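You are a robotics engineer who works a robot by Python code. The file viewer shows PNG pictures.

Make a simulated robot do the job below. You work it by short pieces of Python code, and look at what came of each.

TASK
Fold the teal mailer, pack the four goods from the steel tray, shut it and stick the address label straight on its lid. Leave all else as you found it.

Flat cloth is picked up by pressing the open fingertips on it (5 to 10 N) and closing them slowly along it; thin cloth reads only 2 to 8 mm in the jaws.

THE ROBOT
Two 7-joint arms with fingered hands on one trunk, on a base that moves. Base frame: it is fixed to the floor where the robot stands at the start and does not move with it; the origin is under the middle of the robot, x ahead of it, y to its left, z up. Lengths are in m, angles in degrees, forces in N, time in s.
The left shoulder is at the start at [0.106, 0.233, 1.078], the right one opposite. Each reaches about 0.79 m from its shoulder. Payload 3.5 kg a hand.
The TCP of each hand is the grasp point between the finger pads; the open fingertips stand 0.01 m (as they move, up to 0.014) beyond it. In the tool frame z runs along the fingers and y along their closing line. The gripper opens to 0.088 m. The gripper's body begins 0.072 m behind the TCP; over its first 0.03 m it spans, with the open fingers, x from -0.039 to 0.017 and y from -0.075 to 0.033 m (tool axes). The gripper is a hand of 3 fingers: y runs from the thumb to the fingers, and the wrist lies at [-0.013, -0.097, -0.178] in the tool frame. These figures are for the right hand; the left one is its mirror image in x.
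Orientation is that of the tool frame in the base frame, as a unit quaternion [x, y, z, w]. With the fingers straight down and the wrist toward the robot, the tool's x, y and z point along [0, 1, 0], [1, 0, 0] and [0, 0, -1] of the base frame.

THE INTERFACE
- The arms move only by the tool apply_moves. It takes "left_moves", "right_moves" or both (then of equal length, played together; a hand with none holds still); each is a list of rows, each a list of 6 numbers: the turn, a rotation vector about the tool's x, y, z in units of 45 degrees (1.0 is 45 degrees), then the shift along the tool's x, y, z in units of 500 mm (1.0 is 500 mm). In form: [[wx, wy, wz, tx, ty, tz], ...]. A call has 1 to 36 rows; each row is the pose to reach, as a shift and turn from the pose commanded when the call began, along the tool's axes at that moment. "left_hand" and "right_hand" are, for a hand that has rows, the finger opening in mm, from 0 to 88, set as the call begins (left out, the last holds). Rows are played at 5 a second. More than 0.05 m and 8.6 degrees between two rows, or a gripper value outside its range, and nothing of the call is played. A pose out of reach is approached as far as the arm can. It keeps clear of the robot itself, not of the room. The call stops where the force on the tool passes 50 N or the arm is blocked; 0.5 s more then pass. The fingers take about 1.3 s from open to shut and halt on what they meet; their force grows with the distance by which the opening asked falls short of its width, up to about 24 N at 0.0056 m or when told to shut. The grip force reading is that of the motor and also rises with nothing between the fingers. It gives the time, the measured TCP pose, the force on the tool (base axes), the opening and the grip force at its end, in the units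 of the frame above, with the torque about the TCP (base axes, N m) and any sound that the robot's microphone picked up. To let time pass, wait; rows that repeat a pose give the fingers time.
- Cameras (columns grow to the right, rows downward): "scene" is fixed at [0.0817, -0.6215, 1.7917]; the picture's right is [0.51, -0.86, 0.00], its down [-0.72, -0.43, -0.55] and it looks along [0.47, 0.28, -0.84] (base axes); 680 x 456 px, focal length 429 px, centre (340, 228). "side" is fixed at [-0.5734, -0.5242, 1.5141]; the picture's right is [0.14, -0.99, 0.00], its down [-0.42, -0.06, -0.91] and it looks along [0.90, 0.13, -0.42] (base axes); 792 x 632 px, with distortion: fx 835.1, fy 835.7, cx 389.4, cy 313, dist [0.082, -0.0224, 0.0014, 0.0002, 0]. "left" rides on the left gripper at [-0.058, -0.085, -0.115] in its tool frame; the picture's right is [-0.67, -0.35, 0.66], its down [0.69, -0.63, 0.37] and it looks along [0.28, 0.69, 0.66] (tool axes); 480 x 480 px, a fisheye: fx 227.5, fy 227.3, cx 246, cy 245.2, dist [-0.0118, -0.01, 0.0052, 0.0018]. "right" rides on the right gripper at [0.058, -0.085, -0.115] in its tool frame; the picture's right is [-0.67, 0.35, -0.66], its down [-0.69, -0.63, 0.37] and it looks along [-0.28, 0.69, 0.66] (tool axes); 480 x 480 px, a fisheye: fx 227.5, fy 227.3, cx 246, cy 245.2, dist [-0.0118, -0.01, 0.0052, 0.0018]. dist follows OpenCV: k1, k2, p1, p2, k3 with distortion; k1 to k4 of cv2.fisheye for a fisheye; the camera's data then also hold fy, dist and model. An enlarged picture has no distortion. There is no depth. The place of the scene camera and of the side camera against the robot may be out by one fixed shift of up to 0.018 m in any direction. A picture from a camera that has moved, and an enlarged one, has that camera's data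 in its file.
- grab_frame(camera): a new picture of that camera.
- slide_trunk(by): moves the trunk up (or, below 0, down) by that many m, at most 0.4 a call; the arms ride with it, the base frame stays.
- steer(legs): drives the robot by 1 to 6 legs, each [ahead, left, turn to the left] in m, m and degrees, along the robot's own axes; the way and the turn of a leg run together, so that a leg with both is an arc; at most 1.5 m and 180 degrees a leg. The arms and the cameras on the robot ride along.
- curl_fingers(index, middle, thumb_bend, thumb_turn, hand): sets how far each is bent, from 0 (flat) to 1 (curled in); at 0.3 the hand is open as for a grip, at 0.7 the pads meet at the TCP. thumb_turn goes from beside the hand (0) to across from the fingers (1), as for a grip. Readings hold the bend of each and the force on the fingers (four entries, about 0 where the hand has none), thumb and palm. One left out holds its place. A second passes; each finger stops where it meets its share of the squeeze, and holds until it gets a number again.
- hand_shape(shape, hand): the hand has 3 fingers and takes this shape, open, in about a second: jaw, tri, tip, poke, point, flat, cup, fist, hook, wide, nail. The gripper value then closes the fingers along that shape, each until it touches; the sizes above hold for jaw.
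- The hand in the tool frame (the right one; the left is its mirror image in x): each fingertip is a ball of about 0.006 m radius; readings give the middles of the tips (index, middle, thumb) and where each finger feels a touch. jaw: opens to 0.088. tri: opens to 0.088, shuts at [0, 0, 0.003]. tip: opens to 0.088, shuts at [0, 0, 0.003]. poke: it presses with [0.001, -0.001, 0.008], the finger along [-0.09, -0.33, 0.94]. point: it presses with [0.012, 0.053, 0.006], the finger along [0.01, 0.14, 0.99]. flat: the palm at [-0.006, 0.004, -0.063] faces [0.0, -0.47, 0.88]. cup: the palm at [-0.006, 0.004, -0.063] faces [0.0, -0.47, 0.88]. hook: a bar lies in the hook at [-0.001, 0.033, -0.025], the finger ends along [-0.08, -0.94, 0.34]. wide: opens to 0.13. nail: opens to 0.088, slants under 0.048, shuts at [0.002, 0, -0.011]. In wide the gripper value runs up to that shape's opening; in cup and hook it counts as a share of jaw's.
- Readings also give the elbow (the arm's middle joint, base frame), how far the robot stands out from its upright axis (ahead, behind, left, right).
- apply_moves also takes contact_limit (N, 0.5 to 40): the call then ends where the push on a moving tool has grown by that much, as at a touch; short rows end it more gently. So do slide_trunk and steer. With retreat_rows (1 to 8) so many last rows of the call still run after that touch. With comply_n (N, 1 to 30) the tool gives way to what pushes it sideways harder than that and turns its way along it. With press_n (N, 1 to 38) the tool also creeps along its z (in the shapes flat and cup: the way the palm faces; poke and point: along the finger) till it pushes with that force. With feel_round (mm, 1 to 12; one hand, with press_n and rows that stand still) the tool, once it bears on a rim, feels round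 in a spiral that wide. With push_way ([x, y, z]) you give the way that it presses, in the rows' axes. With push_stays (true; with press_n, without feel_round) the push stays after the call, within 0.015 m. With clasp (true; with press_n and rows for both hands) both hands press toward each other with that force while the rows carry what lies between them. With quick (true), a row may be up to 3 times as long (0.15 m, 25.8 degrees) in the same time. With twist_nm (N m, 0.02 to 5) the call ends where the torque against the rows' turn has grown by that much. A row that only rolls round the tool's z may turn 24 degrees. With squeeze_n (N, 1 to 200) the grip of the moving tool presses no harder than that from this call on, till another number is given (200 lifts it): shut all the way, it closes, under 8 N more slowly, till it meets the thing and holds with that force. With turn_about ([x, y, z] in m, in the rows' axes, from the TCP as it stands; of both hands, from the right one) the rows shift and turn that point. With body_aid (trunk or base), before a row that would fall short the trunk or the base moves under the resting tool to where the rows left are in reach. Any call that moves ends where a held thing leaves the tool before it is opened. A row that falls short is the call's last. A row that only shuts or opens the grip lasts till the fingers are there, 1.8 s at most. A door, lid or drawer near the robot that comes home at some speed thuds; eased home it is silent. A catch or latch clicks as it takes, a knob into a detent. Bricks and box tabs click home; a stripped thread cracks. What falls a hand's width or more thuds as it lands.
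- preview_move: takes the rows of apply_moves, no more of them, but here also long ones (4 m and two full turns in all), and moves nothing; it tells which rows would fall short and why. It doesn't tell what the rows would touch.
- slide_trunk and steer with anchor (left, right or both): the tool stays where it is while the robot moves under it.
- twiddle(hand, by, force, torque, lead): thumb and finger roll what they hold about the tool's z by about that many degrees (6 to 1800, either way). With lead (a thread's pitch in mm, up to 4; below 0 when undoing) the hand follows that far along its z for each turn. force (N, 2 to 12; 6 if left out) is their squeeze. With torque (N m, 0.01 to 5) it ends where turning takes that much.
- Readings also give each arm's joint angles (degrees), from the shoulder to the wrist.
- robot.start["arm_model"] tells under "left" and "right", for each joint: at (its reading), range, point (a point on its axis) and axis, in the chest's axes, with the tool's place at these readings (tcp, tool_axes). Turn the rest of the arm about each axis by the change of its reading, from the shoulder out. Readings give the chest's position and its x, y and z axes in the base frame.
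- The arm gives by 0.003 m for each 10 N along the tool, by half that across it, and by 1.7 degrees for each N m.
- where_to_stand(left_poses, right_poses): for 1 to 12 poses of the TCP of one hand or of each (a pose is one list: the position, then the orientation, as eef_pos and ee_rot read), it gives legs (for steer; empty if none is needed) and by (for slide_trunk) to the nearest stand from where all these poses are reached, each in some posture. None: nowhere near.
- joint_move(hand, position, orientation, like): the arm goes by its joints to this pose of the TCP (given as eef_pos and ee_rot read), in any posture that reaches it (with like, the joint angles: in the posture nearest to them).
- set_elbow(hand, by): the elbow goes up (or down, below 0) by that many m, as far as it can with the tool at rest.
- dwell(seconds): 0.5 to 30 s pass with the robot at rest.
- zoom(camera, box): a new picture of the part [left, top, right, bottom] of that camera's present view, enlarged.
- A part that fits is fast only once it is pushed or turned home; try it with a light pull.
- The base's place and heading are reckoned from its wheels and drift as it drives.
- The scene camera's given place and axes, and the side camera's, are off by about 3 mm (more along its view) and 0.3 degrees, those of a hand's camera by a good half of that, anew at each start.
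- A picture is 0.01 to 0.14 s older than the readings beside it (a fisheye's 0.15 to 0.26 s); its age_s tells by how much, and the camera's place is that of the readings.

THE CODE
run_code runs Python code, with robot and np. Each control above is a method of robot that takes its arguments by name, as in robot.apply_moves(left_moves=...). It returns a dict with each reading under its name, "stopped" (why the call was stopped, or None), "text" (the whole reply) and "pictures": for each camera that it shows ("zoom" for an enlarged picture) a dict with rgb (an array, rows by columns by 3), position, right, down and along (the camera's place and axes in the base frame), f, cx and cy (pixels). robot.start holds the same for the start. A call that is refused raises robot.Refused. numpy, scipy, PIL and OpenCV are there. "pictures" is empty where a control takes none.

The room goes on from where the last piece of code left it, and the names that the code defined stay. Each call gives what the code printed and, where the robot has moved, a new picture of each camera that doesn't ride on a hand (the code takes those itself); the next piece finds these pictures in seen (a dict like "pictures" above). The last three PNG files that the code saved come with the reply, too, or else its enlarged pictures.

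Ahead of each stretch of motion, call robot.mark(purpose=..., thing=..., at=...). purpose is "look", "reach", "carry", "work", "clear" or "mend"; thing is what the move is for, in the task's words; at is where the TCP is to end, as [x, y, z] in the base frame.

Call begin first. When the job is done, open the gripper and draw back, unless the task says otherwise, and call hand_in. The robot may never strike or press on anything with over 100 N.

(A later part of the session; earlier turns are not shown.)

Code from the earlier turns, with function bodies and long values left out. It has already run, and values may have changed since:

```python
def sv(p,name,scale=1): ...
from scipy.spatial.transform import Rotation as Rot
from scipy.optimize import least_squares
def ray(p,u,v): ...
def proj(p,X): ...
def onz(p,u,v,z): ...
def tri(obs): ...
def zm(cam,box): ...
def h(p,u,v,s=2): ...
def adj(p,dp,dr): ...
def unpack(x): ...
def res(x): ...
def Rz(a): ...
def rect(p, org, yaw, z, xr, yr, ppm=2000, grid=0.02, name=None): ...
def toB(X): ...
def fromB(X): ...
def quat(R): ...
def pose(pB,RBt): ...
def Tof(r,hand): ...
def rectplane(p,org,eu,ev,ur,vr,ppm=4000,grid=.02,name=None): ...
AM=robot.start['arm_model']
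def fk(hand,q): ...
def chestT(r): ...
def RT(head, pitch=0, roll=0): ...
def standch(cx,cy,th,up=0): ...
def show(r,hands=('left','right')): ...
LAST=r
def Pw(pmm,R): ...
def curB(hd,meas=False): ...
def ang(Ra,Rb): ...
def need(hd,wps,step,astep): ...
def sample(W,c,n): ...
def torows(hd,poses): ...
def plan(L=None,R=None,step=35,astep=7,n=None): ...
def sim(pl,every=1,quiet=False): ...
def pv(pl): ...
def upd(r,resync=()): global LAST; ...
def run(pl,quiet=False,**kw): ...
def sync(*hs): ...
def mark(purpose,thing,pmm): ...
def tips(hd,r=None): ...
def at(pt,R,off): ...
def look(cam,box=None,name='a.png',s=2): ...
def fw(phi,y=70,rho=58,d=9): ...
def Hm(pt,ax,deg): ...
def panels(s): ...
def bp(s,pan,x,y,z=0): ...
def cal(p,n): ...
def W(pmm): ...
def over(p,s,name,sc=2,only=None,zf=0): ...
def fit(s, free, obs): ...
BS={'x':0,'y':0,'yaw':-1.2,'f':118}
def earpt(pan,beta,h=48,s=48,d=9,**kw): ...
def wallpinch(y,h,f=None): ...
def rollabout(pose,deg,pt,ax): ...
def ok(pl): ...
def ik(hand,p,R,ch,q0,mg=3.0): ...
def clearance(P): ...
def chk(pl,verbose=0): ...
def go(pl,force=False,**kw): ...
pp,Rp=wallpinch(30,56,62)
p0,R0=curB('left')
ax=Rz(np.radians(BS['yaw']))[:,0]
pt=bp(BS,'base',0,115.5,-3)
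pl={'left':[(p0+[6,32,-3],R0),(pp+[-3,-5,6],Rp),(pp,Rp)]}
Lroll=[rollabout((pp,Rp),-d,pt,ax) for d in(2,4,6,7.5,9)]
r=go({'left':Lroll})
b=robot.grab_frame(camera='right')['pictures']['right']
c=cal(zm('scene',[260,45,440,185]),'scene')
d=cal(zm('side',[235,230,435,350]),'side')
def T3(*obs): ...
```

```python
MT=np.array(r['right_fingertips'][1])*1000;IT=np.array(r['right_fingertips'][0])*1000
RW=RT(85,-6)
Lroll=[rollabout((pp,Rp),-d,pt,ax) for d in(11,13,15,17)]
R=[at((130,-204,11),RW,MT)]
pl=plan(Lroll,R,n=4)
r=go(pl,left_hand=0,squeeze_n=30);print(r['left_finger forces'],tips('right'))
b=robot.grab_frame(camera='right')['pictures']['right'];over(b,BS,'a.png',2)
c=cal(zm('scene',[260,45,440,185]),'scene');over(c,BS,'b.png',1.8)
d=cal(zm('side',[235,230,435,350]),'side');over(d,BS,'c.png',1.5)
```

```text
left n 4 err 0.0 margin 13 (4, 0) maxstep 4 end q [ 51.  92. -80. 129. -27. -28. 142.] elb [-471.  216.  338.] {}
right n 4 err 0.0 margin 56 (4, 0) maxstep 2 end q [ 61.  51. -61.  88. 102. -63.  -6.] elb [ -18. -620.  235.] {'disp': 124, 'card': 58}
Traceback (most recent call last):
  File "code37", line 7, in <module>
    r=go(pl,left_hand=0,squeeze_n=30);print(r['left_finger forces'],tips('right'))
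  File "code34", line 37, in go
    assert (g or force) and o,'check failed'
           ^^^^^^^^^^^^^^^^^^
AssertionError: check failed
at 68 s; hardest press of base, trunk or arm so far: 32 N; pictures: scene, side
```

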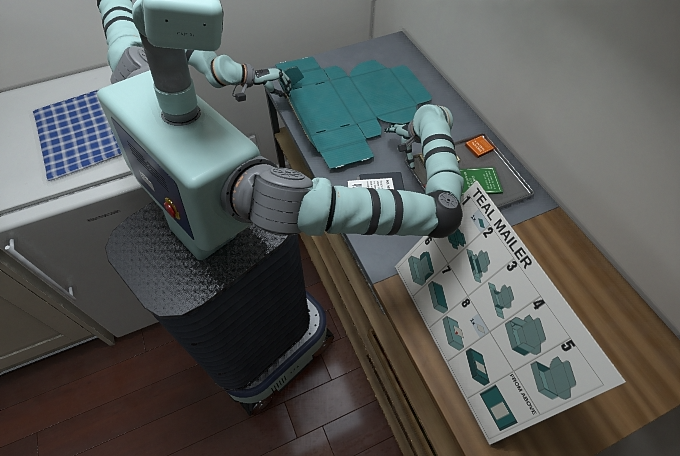

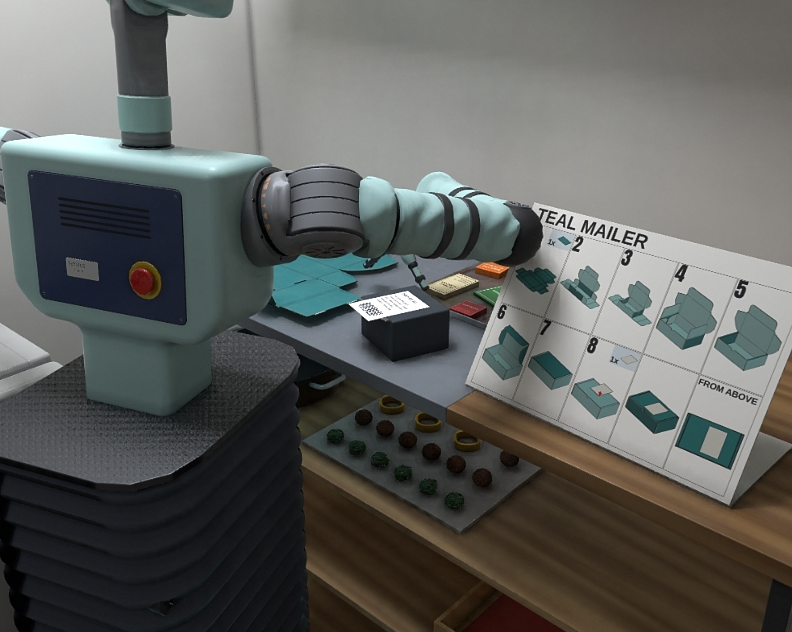

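```python
chk({'right':[curB('right')]})
for hh,pt_ in((85,-6),(80,-6),(76,-6)):
    chk(plan(R=[at((130,-198,11),RT(hh,pt_),MT)],n=4))
    p,Rr_=at((130,-198,11),RT(hh,pt_),MT);print('thumb',p+Rr_@[1,-65,-5.6],'cam',p+Rr_@[58,-85,-115],'thumbbase',p+Rr_@[20,-30,-55])
```

```text
right n 1 err 0.0 margin 55 (5, 0) maxstep 1 end q [ 63.  53. -59.  88. 109. -66. -11.] elb [ -16. -625.  247.] {'card': 58}
right n 4 err 0.0 margin 56 (4, 0) maxstep 2 end q [ 62.  50. -62.  87. 101. -63.  -5.] elb [ -17. -615.  235.] {'disp': 124, 'card': 59}
thumb [ 106.025  -350.4146   16.9219] cam [  48.505  -353.8696  127.8132] thumbbase [  90.581  -308.9388   62.3928]
right n 4 err 0.0 margin 53 (4, 3) maxstep 4 end q [ 61.  51. -63.  91.  96. -61.   4.] elb [ -18. -620.  236.] {'disp': 119, 'card': 59}
thumb [  92.8324 -347.7451   16.9219] cam [  35.2301 -346.1737  127.8132] thumbbase [  81.0621 -305.0811   62.3928]
right n 4 err 0.0 margin 50 (4, 3) maxstep 6 end q [ 61.  52. -63.  94.  91. -61.  12.] elb [ -19. -623.  235.] {'disp': 117, 'card': 60}
thumb [  82.4772 -344.7876   16.9219] cam [  25.1249 -339.202   127.8132] thumbbase [  73.7117 -301.4065   62.3928]
at 68 s; hardest press of base, trunk or arm so far: 32 N; pictures: none, as the robot has not moved
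```

```python
R=[at((130,-199,11),RW,MT)]
pl=plan(Lroll,R,n=4)
r=go(pl,force=True,left_hand=0,squeeze_n=30);print(r['left_finger forces'],tips('right'))
b=robot.grab_frame(camera='right')['pictures']['right'];over(b,BS,'a.png',2)
c=cal(zm('scene',[260,45,440,185]),'scene');over(c,BS,'b.png',1.8)
d=cal(zm('side',[235,230,435,350]),'side');over(d,BS,'c.png',1.5)
```

```text
left n 4 err 0.0 margin 13 (4, 0) maxstep 4 end q [ 51.  92. -80. 129. -27. -28. 142.] elb [-471.  216.  338.] {}
right n 4 err 0.0 margin 56 (4, 0) maxstep 2 end q [ 62.  50. -62.  87. 101. -63.  -5.] elb [ -17. -616.  235.] {'disp': 124, 'card': 59}
t 68.8 stopped: None
  left B mm [-96.7  52.2  74. ] F [-0.2  0.3  0.3] w 0.0 g 24.0 elb [-470.  216.  345.] q [ 52.  92. -82. 129. -28. -30. 143.]
  right B mm [ 112.9 -287.3    4.2] F [-0.9 -0.   0. ] w 132.4 g 0.1 elb [ -15. -618.  239.] q [ 61.  51. -62.  88. 101. -63.  -5.]
   left joints allow a turn about the tool's z of: [10.0, -70.0] | right joints allow a turn about the tool's z of: [120.0, -90.0] | hardest press of base, trunk or arm so far: 32 N | stops so far: 1
[12.0, 10.8, 0.0, 0.0, 22.9, 0.1] [[ 110.0945 -204.6074   16.1235]
 [ 130.1638 -198.608    10.7408]
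 [ 105.7678 -351.0237   16.3773]]
at 69 s; hardest press of base, trunk or arm so far: 32 N; pictures: scene, side, a.png, b.png, c.png
```

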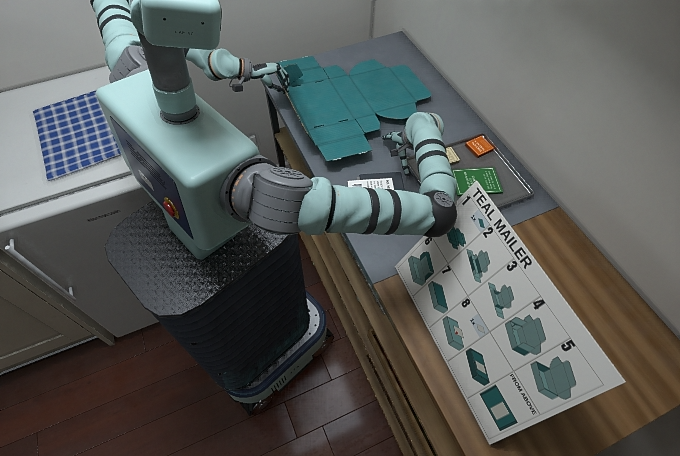

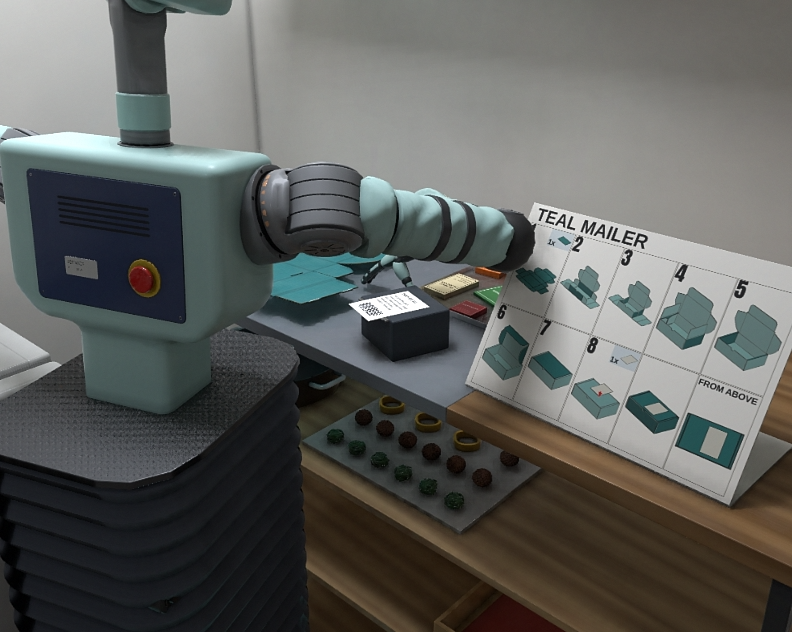

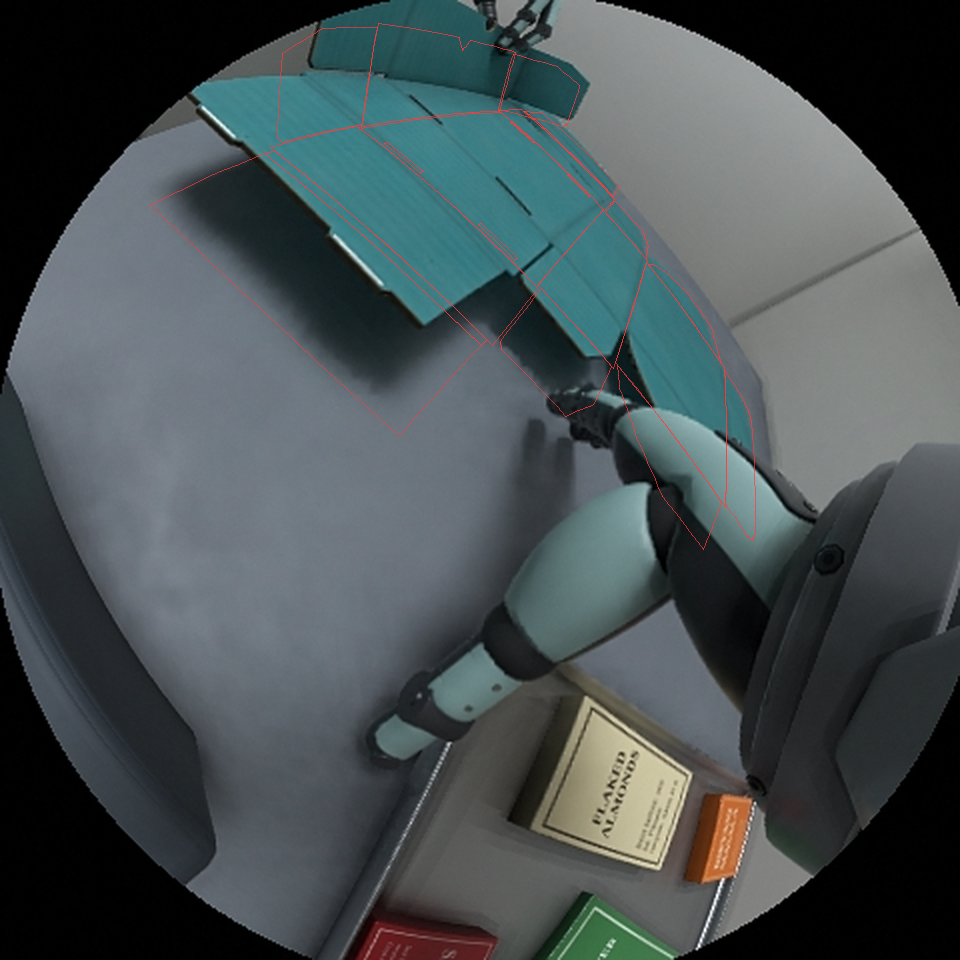

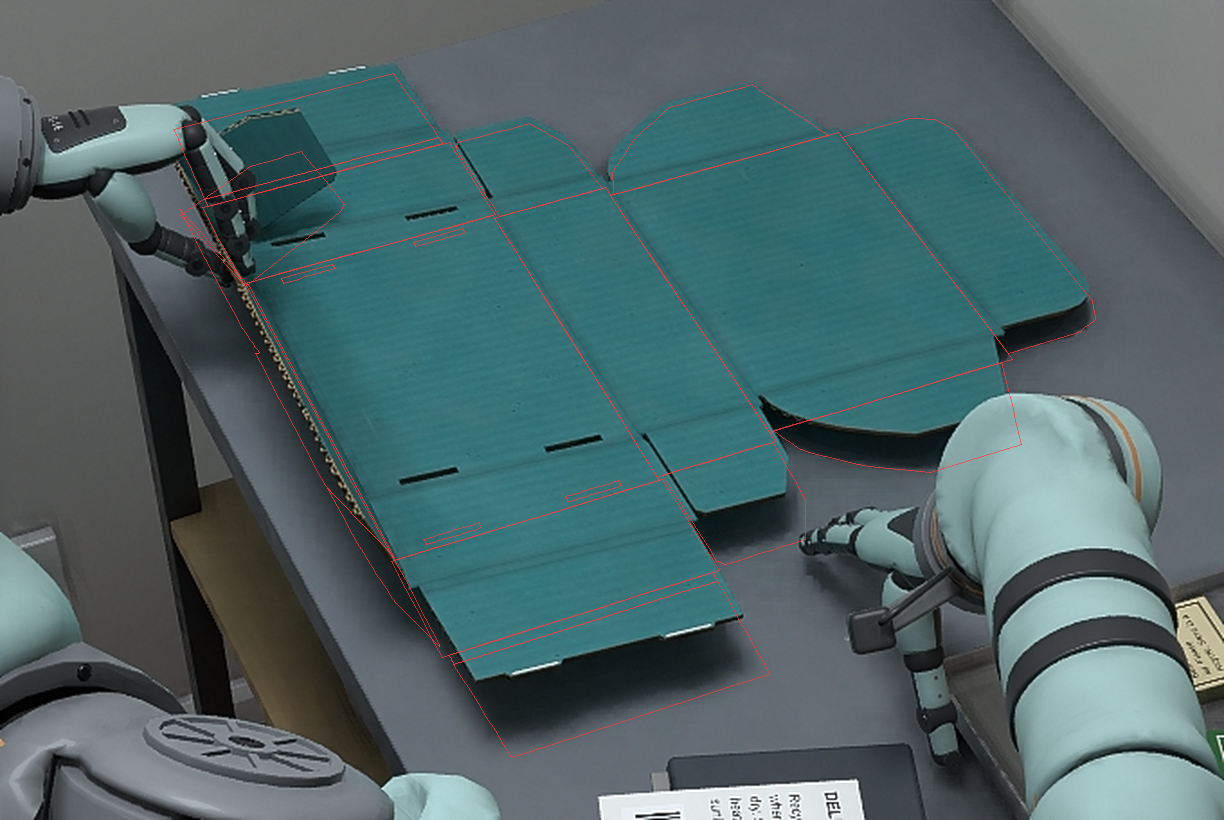

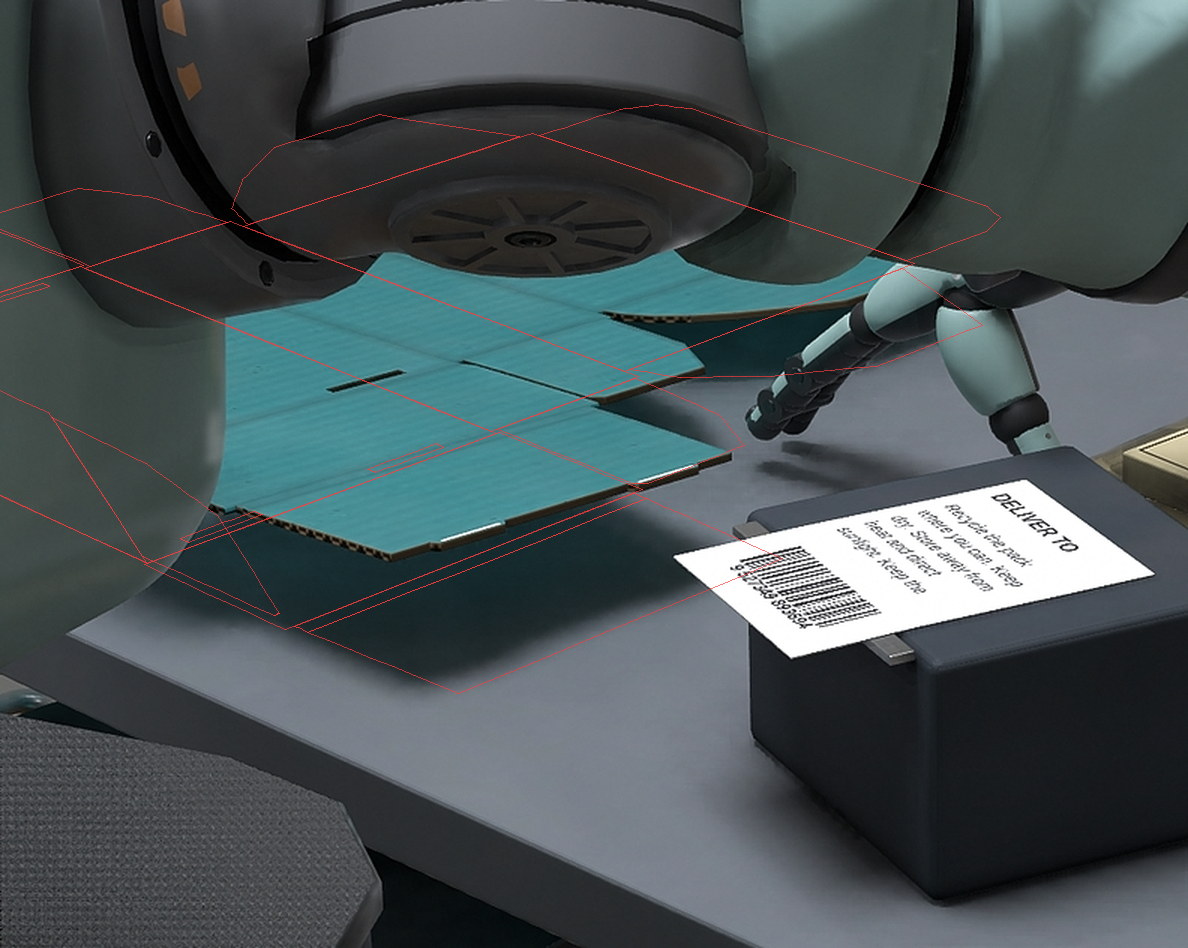

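```python
RW=RT(87,-3)
R=[at((133,-160,10),RW,MT),at((140,-88,9.5),RW,MT)]
Lr=[rollabout((pp,Rp),-17,pt,ax)]*5+[(rollabout((pp,Rp),-d,pt,ax)[0]+[0,0,-dz],rollabout((pp,Rp),-d,pt,ax)[1]) for d,dz in((16.5,2),(16,4),(15.5,7))]
pl=plan(R=R,n=8);pl['left']=Lr
mark('reach','teal mailer',R[-1][0])
r=go(pl,force=True);print(r['right_finger forces'],r.get('right_touch'),tips('right'))
b=robot.grab_frame(camera='right')['pictures']['right'];over(b,BS,'a.png',2)
c=cal(zm('scene',[260,45,440,185]),'scene');over(c,BS,'b.png',1.8)
d=cal(zm('side',[235,230,435,350]),'side');over(d,BS,'c.png',1.5)
```

```text
right n 8 err 0.0 margin 54 (2, 7) maxstep 3 end q [ 68.  31. -62.  66. 101. -62. -12.] elb [ -11. -509.  223.] {'disp': 116, 'card': 63}
left n 8 err 0.0 margin 16 (4, 0) maxstep 1 end q [ 52.  90. -83. 128. -27. -31. 142.] elb [-464.  217.  335.] {}
t 71.7 stopped: None
  right B mm [ 126.6 -176.6   -0.7] F [-0.6 -0.3 -0.7] w 130.8 g 0.7 elb [ -12. -513.  224.] q [ 68.  32. -62.  67. 100. -62. -10.]
  left B mm [-95.3  50.6  63.6] F [0.6 0.3 0.3] w 0.0 g 23.8 elb [-466.  217.  338.] q [ 52.  91. -82. 129. -27. -32. 141.]
   left joints allow a turn about the tool's z of: [10.0, -70.0] | right joints allow a turn about the tool's z of: [140.0, -40.0] | hardest press of base, trunk or arm so far: 32 N | stops so far: 1
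[0.5, 0.1, 0.0, 0.1, 0.1, 0.0] [[0.0096, 0.0422, -0.06], None, None] [[ 122.5076  -95.7814   13.1308]
 [ 139.317   -89.2411    7.1451]
 [ 121.1687 -241.0162    8.3217]]
at 72 s; hardest press of base, trunk or arm so far: 32 N; pictures: scene, side, a.png, b.png, c.png
```

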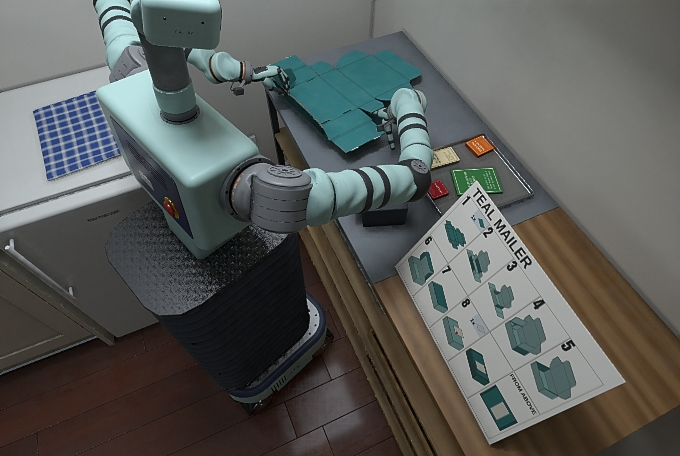

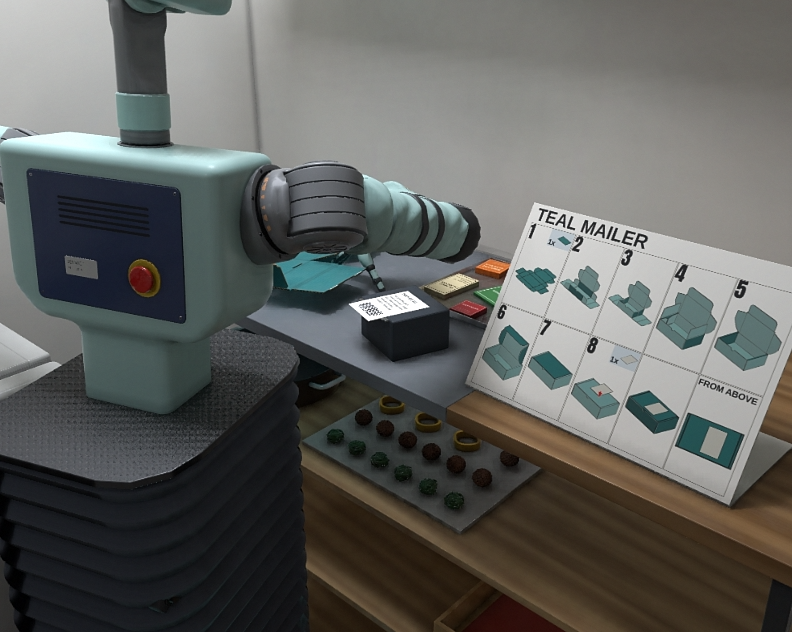

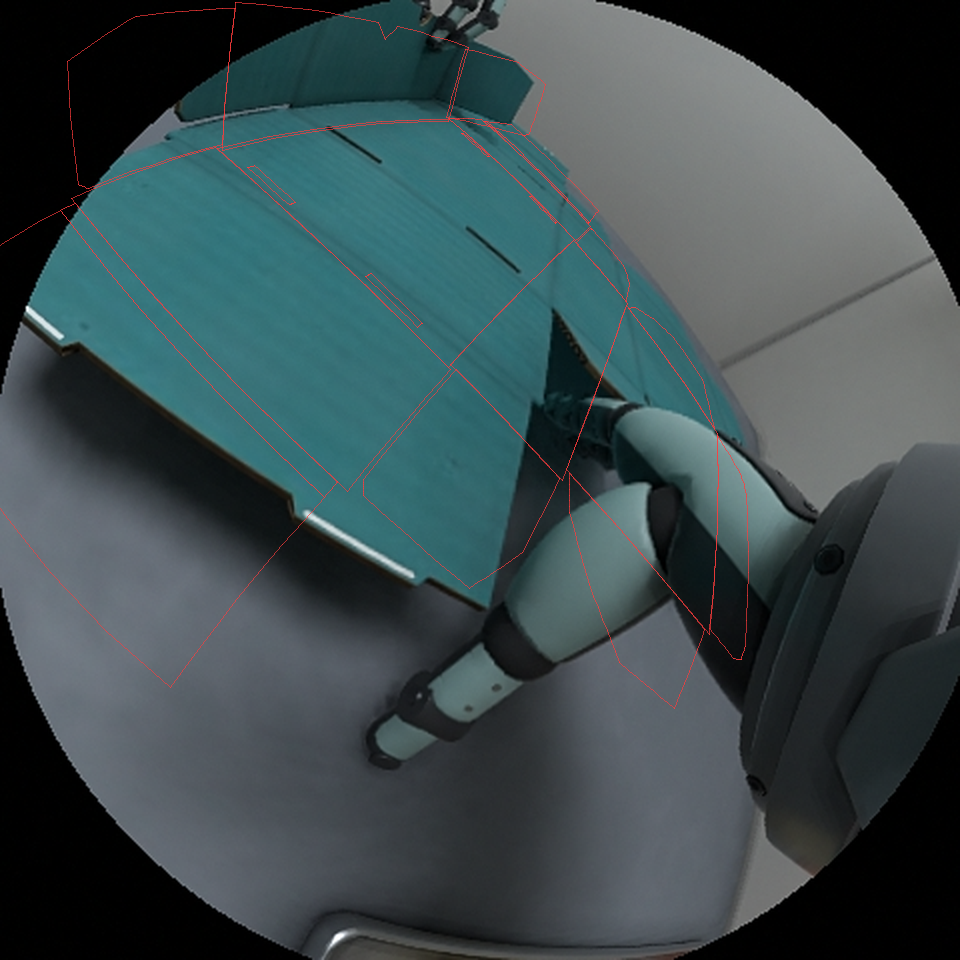

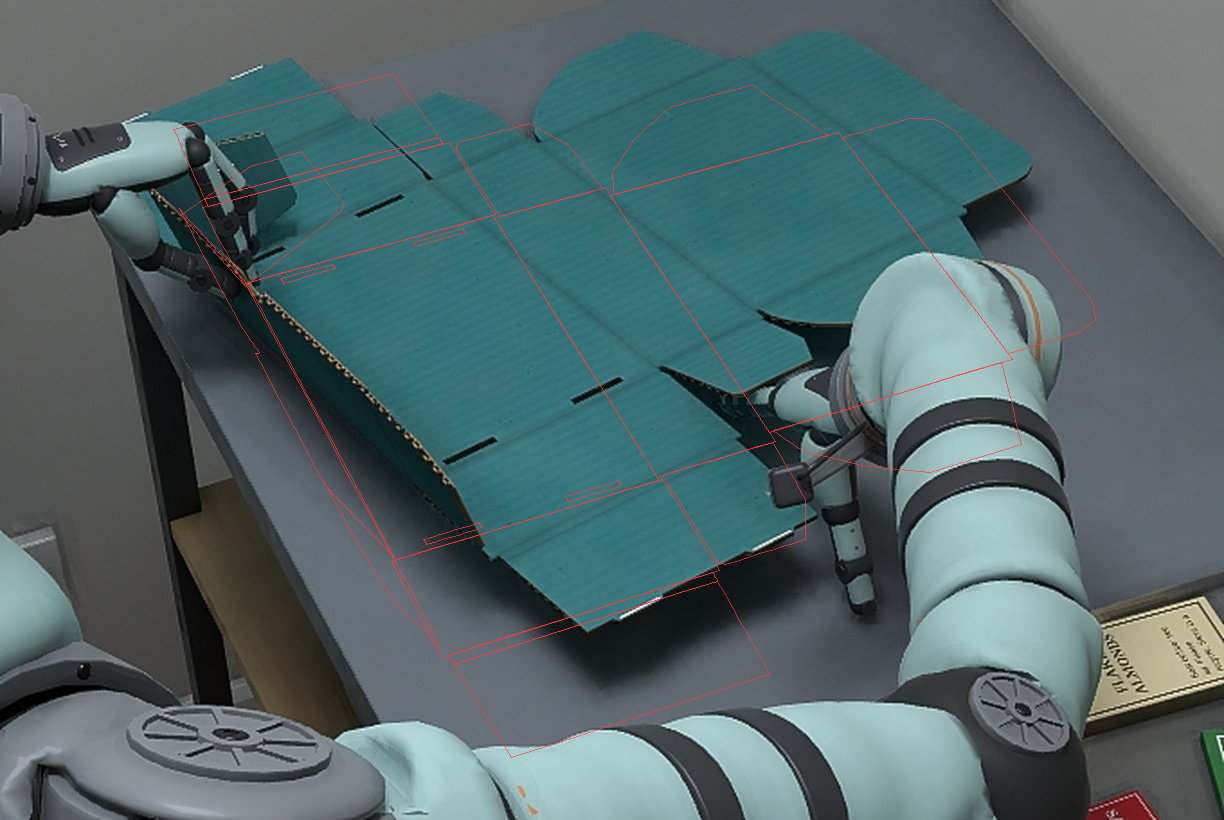

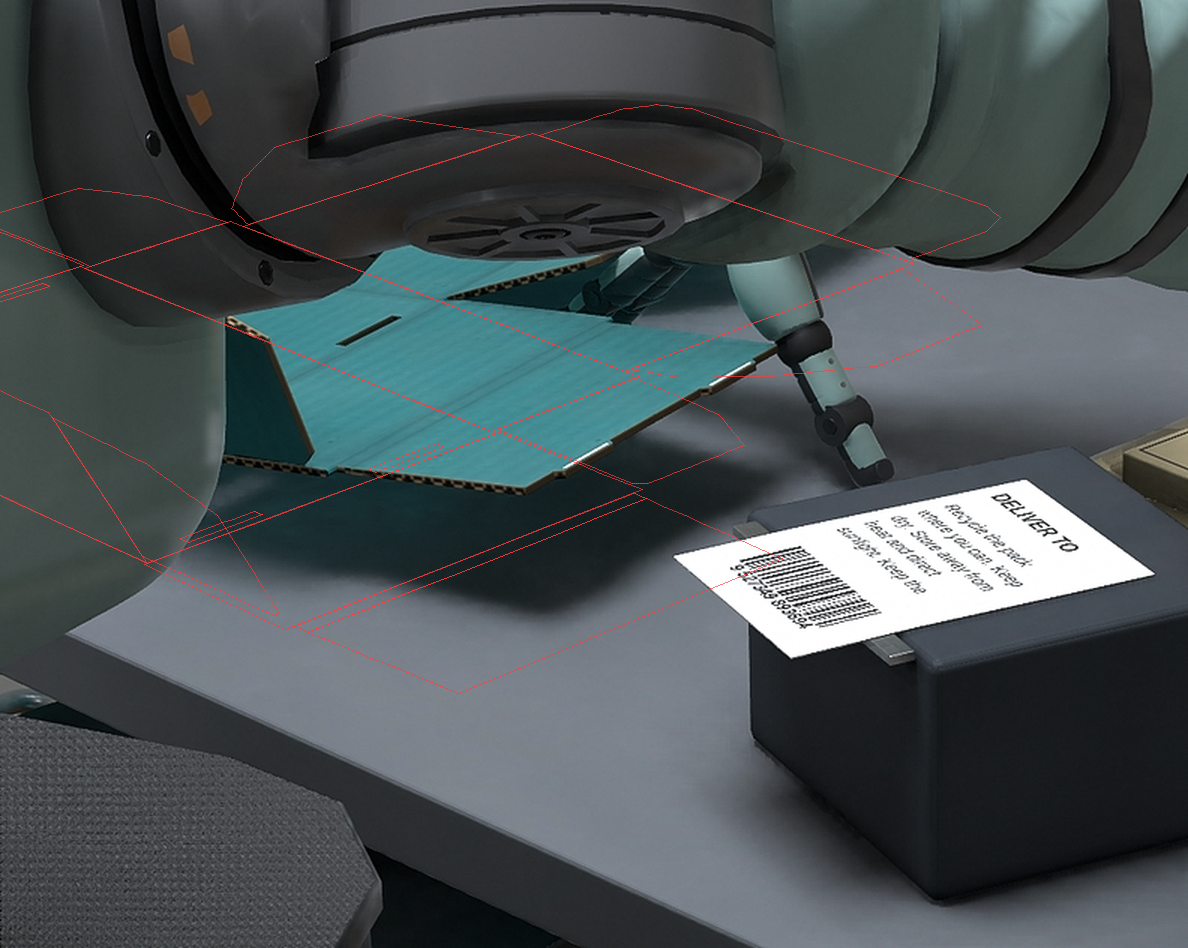

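```python
_p0=panels
def panels(s):
    P=_p0({k:v for k,v in s.items() if k not in('x','y','z','yaw')})
    B=np.eye(4);B[:3,:3]=Rot.from_euler('ZYX',[s.get('yaw',0),s.get('pitch',0),s.get('roll',0)],degrees=True).as_matrix();B[:3,3]=[s.get('x',0),s.get('y',0),3+s.get('z',0)]
    D=np.eye(4);D[2,3]=-3
    return {k:(B@D@T,poly) for k,(T,poly) in P.items()}
BS.update(yaw=12,roll=-10,pitch=0,z=20,ebR=20)
fit(BS,['x','y','z','yaw','roll','pitch','oR','ebR','b','lid'],[(c,1.8,'base',74,-114,0,660,367),(c,1.8,'base',74,114,0,431,179),(c,1.8,'base',54,-109.5,0,621,380),(c,1.8,'base',-55,-109.5,0,445,462),(c,1.8,'base',24,109.5,0,357,214),
(c,1.8,'iR',-69,-260,0,588,630),(d,1.5,'iR',-69,-260,0,526,488),(b,2,'iR',68.5,-260,0,488,608),(d,1.5,'iR',68.5,-260,0,781,345),(d,1.5,'base',54,-109.5,0,399,318),(b,2,'base',54,-109.5,0,519,271),(b,2,'base',-55,-109.5,0,331,128),
(c,1.8,'ebR',125,-184,0,812,355),(c,1.8,'ebR',78,-183,0,737,393),(c,1.8,'lid',143,-106,0,760,311),(c,1.8,'lid',143,106,0,538,141),(c,1.8,'lid',288.5,-105,0,965,213),(c,1.8,'dL',261,166,0,643,29)])
over(c,BS,'a.png',1.8)
print(tips('right'));T=panels(BS)['b'][0];print((np.linalg.inv(T)@np.c_[tips('right'),np.ones(3)].T).T)
print(bp(BS,'base',-74,115,-3),bp(BS,'base',74,115,-3),bp(BS,'base',-74,-115,-3),bp(BS,'base',74,-115,-3))
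```

```text
{'x': 2.1, 'y': 27.6, 'z': 19.3, 'yaw': 9.3, 'roll': -6.3, 'pitch': -0.2, 'oR': 0.1, 'ebR': 18.8, 'b': 1.0, 'lid': -1.2} res [2.7 1.6 0.9 1.4 0.3 2.4 0.7 6.5 0.6 0.4 5.6 1.9 0.8 1.2 3.2 0.9 1.3 1.4]
[[ 122.5076  -95.7814   13.1308]
 [ 139.317   -89.2411    7.1451]
 [ 121.1687 -241.0162    8.3217]]
[[  98.4403 -139.3211  -25.3835    1.    ]
 [ 115.9643 -134.9422  -31.2908    1.    ]
 [  73.2797 -281.0481  -45.3454    1.    ]]
[-89.2921 128.1284   6.4405] [ 56.7616 152.0456   6.9571] [-52.4347 -97.492   31.6792] [ 93.6191 -73.5747  32.1958]
at 72 s; hardest press of base, trunk or arm so far: 32 N; pictures: a.png
```

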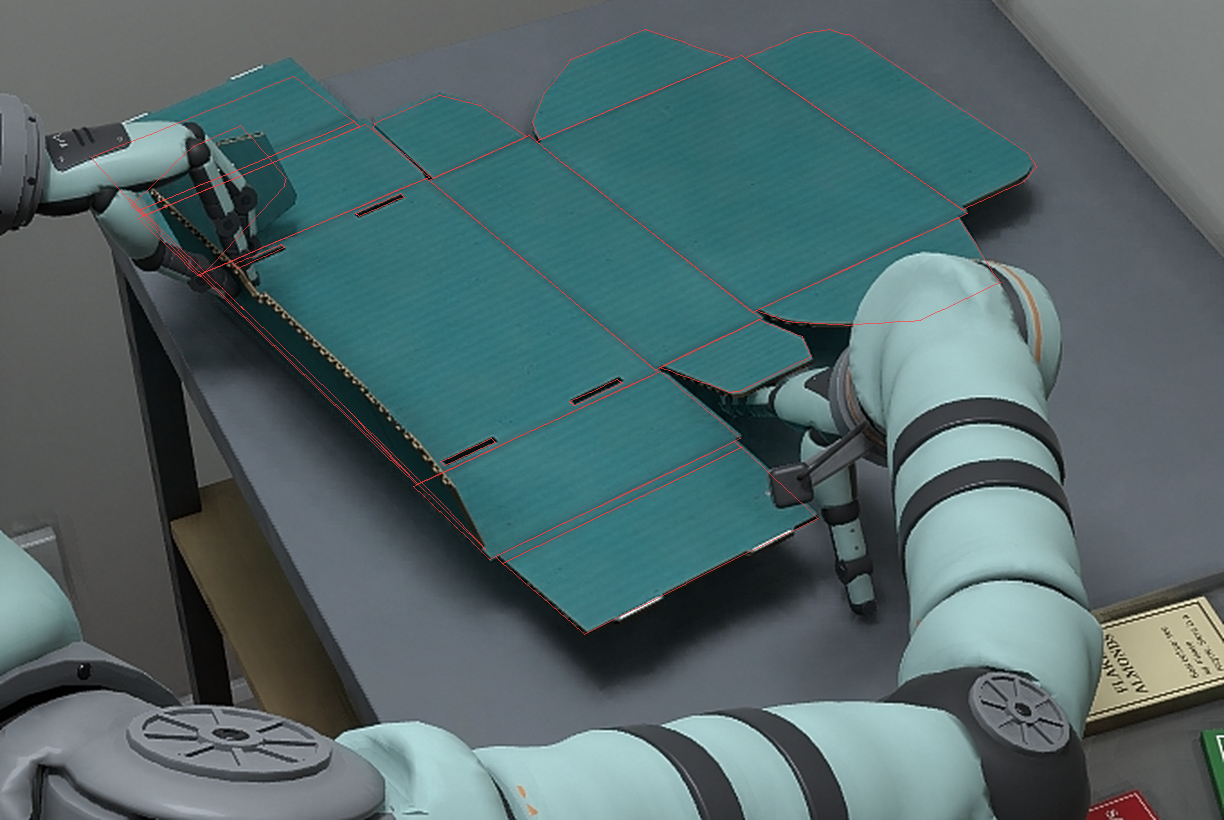

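```python
P0=curB('left')
ay=Rz(np.radians(5))[:,1];ptf=np.array([350.,130,0])
Lup=[rollabout(P0,d,ptf,ay) for d in(2,4,6,8,9.5)]
mark('mend','teal mailer',Lup[-1][0])
r=go({'left':Lup});print(r['left_finger forces'],r['right_finger forces'])
b=robot.grab_frame(camera='right')['pictures']['right'];sv(b,'a.png',2)
c=cal(zm('scene',[260,30,440,175]),'scene');sv(c,'b.png',1.8)
d=cal(zm('side',[235,230,435,350]),'side');sv(d,'c.png',1.2)
```

```text
left n 5 err 0.0 margin 13 (4, 2) maxstep 12 end q [  87.   96. -102.  130.   23.  -23.  106.] elb [-455.  209.  404.] {}
t 73.4 stopped: None
  left B mm [-78.6  52.4 139.2] F [-0.6  0.3 -0.7] w 0.0 g 24.2 elb [-460.  206.  403.] q [ 85.  96. -99. 131.  24. -23. 104.]
   left joints allow a turn about the tool's z of: [320.0, -70.0] | hardest press of base, trunk or arm so far: 32 N | stops so far: 1
[15.3, 7.8, 0.1, 0.0, 23.6, 0.0] [0.0, 0.1, 0.0, 0.2, 0.1, 0.0]
at 74 s; hardest press of base, trunk or arm so far: 32 N; pictures: scene, side, a.png, b.png, c.png
```

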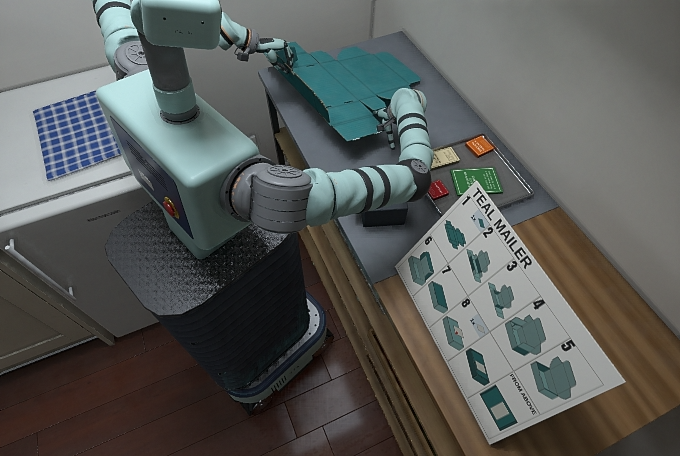

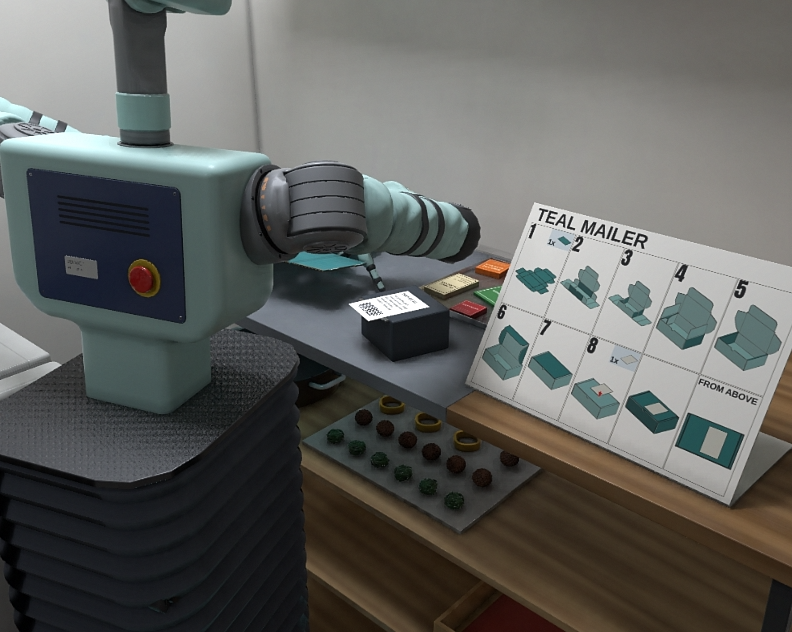

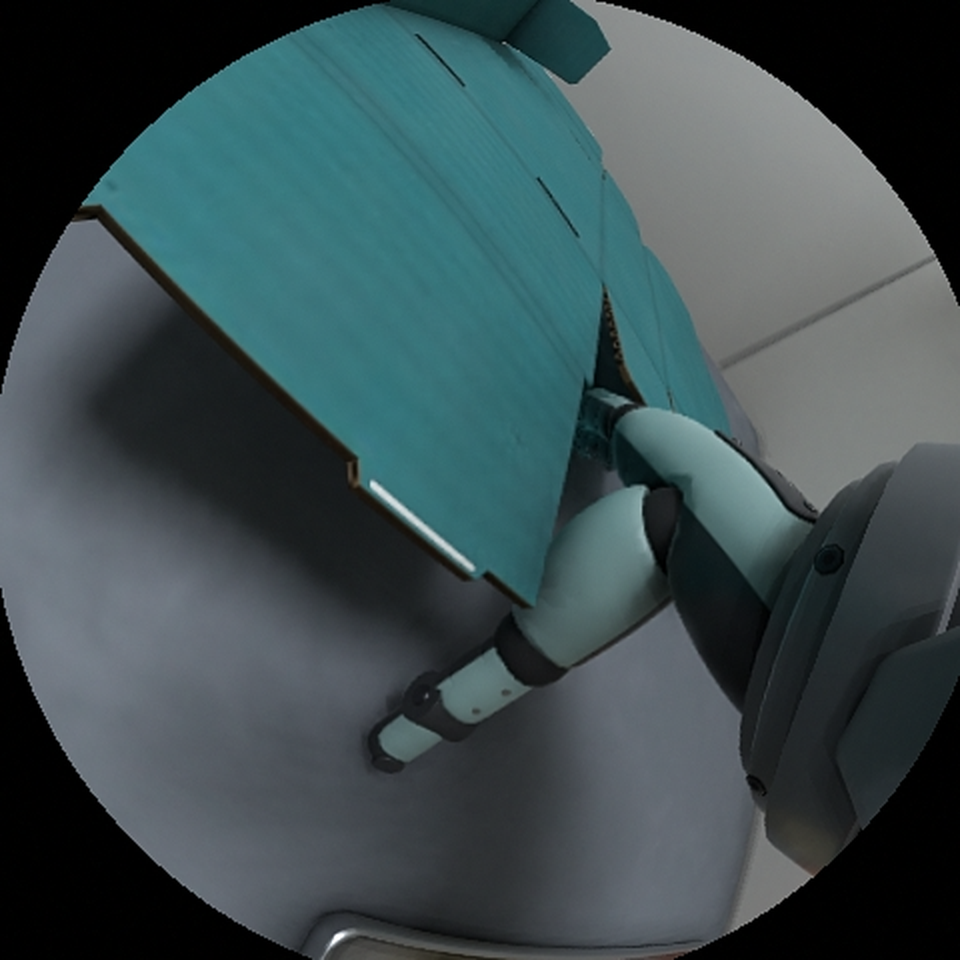

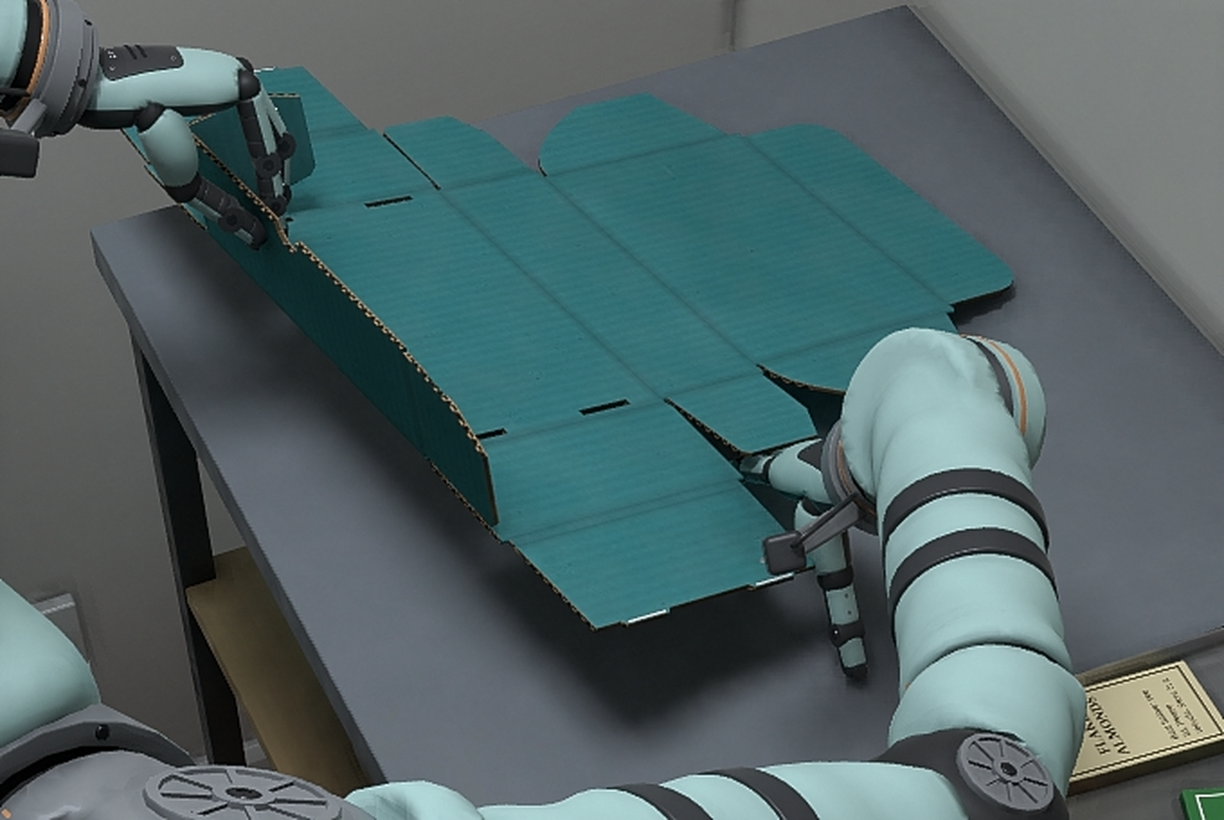

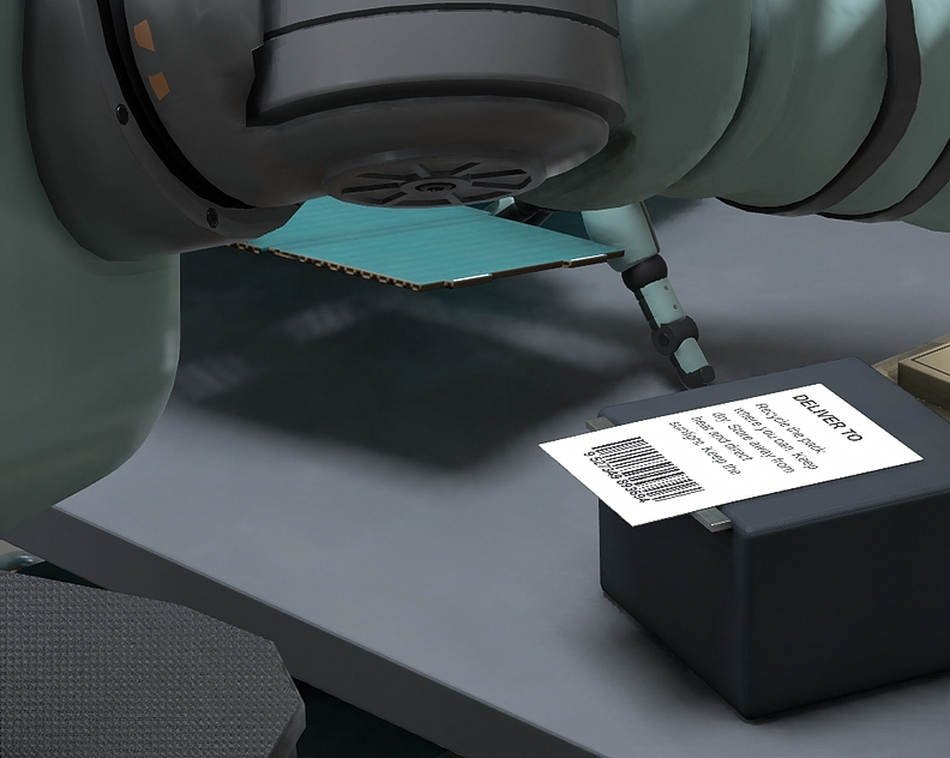

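```python
BS.update(z=60,pitch=10)
fit(BS,['x','y','z','yaw','roll','pitch','ebR','b','lid'],[(c,1.8,'base',74,-114,0,665,399),(c,1.8,'base',74,114,0,439,190),(c,1.8,'base',54,-109.5,0,627,402),(c,1.8,'base',24,109.5,0,366,205),
(c,1.8,'iR',-69,-260,0,595,628),(d,1.2,'iR',-69,-260,0,419,286),(b,2,'iR',68.5,-260,0,530,606),(d,1.2,'iR',68.5,-260,0,624,252),(b,2,'base',54,-109.5,0,577,236),(b,2,'base',-55,-109.5,0,416,35),
(c,1.8,'ebR',78,-183,0,747,454),(c,1.8,'lid',143,-106,0,760,366),(c,1.8,'lid',143,106,0,543,174),(c,1.8,'lid',288.5,-105,0,952,308),(c,1.8,'dL',261,166,0,646,92)])
over(c,BS,'a.png',1.8)
T=panels(BS)['b'][0];print((np.linalg.inv(T)@np.c_[tips('right'),np.ones(3)].T).T)
for q in[('base',-74,115),('base',74,115),('base',-74,-115),('base',74,-115),('b',142,-113),('ebR',80,-184),('ebR',125,-184),('iR',68,-260),('dR',207,-166),('dR',175,-146),('t',352,81),('t',352,-81)]: print(q,bp(BS,*q,-3).round())
```

```text
{'x': 7.0, 'y': 31.4, 'z': 68.9, 'yaw': 8.5, 'roll': -1.2, 'pitch': 12.2, 'ebR': 10.7, 'b': 3.0, 'lid': -0.6} res [4.4 1.8 3.2 0.3 1.6 0.6 6.5 1.2 4.1 1.6 1.9 3.7 0.9 2.1 2.2]
[[ 101.5728 -141.8466  -40.0705    1.    ]
 [ 122.7062 -138.7311  -43.7382    1.    ]
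 [  82.3847 -283.2885  -54.9537    1.    ]]
('base', -74, 115) [-83. 134.  82.]
('base', 74, 115) [ 60. 156.  51.]
('base', -74, -115) [-48. -93.  87.]
('base', 74, -115) [ 95. -72.  56.]
('b', 142, -113) [162. -60.  45.]
('ebR', 80, -184) [ 114. -137.   69.]
('ebR', 125, -184) [ 158. -131.   62.]
('iR', 68, -260) [ 112. -216.   60.]
('dR', 207, -166) [ 233. -103.   35.]
('dR', 175, -146) [199. -87.  40.]
('t', 352, 81) [337. 163.   5.]
('t', 352, -81) [361.   3.   8.]
at 74 s; hardest press of base, trunk or arm so far: 32 N; pictures: a.png
```

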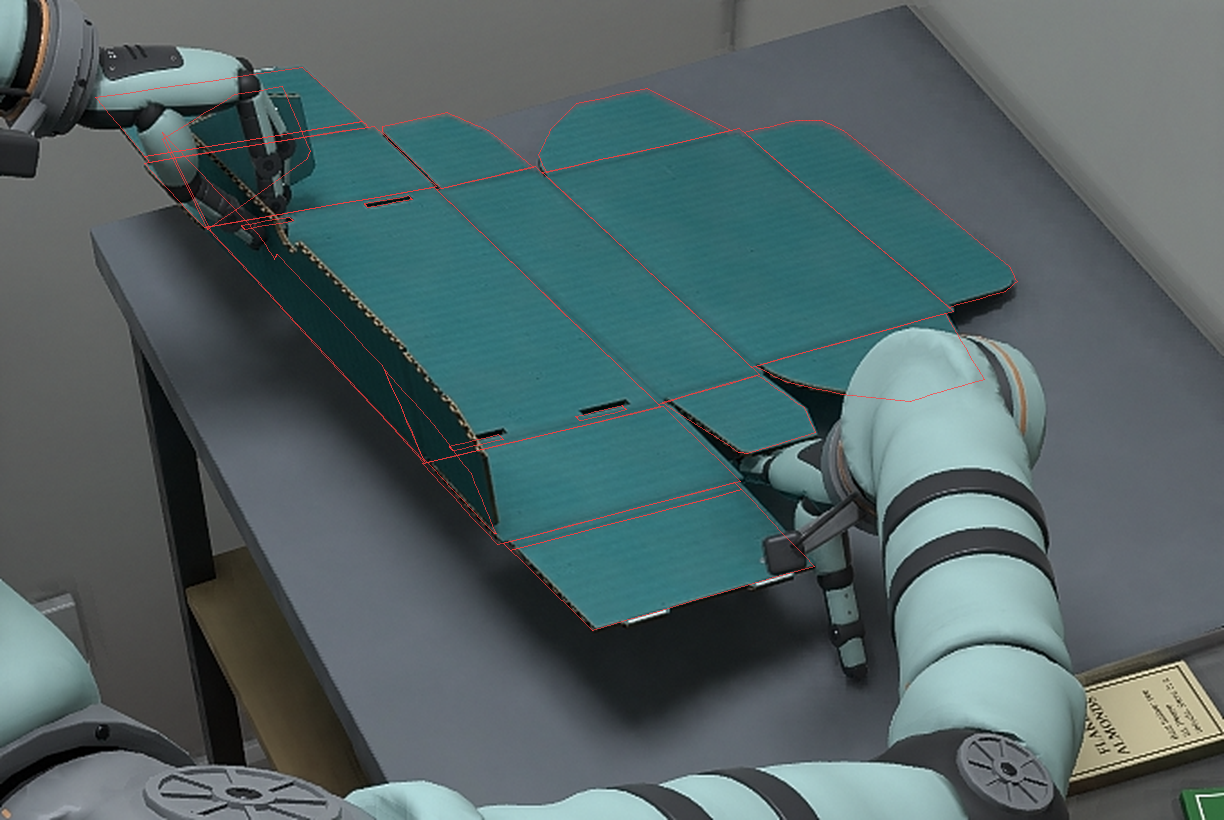

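```python
P0=curB('left')
Lup=[rollabout(P0,d,ptf,ay) for d in(2,4,6,8)]
Lyaw=[rollabout(Lup[-1],-d,Lup[-1][0],[0,0,1]) for d in(3,6,9,12)]
mark('mend','teal mailer',Lyaw[-1][0])
r=go({'left':Lup+Lyaw});print(r['left_finger forces'],r['right_finger forces'])
b=robot.grab_frame(camera='right')['pictures']['right'];sv(b,'a.png',2)
c=cal(zm('scene',[260,30,440,175]),'scene');sv(c,'b.png',1.8)
a=robot.grab_frame(camera='left')['pictures']['left'];sv(a,'c.png',2)
```

```text
left n 8 err 0.0 margin 14 (4, 0) maxstep 14 end q [ 107.   93. -108.  118.  113.  -25.   22.] elb [-434.  200.  436.] {}
t 76.5 stopped: None
  left B mm [-55.1  54.4 196.9] F [ 0.3 -0.1 -0.6] w 0.0 g 23.7 elb [-436.  197.  447.] q [ 115.   93. -117.  119.  115.  -22.   20.]
   left joints allow a turn about the tool's z of: [0.0, 0.0] | hardest press of base, trunk or arm so far: 32 N | stops so far: 1
[16.7, 6.1, 0.1, 0.1, 22.8, 0.0] [0.0, 0.0, 0.0, 0.1, 0.0, 0.3]
at 77 s; hardest press of base, trunk or arm so far: 32 N; pictures: scene, side, a.png, b.png, c.png
```

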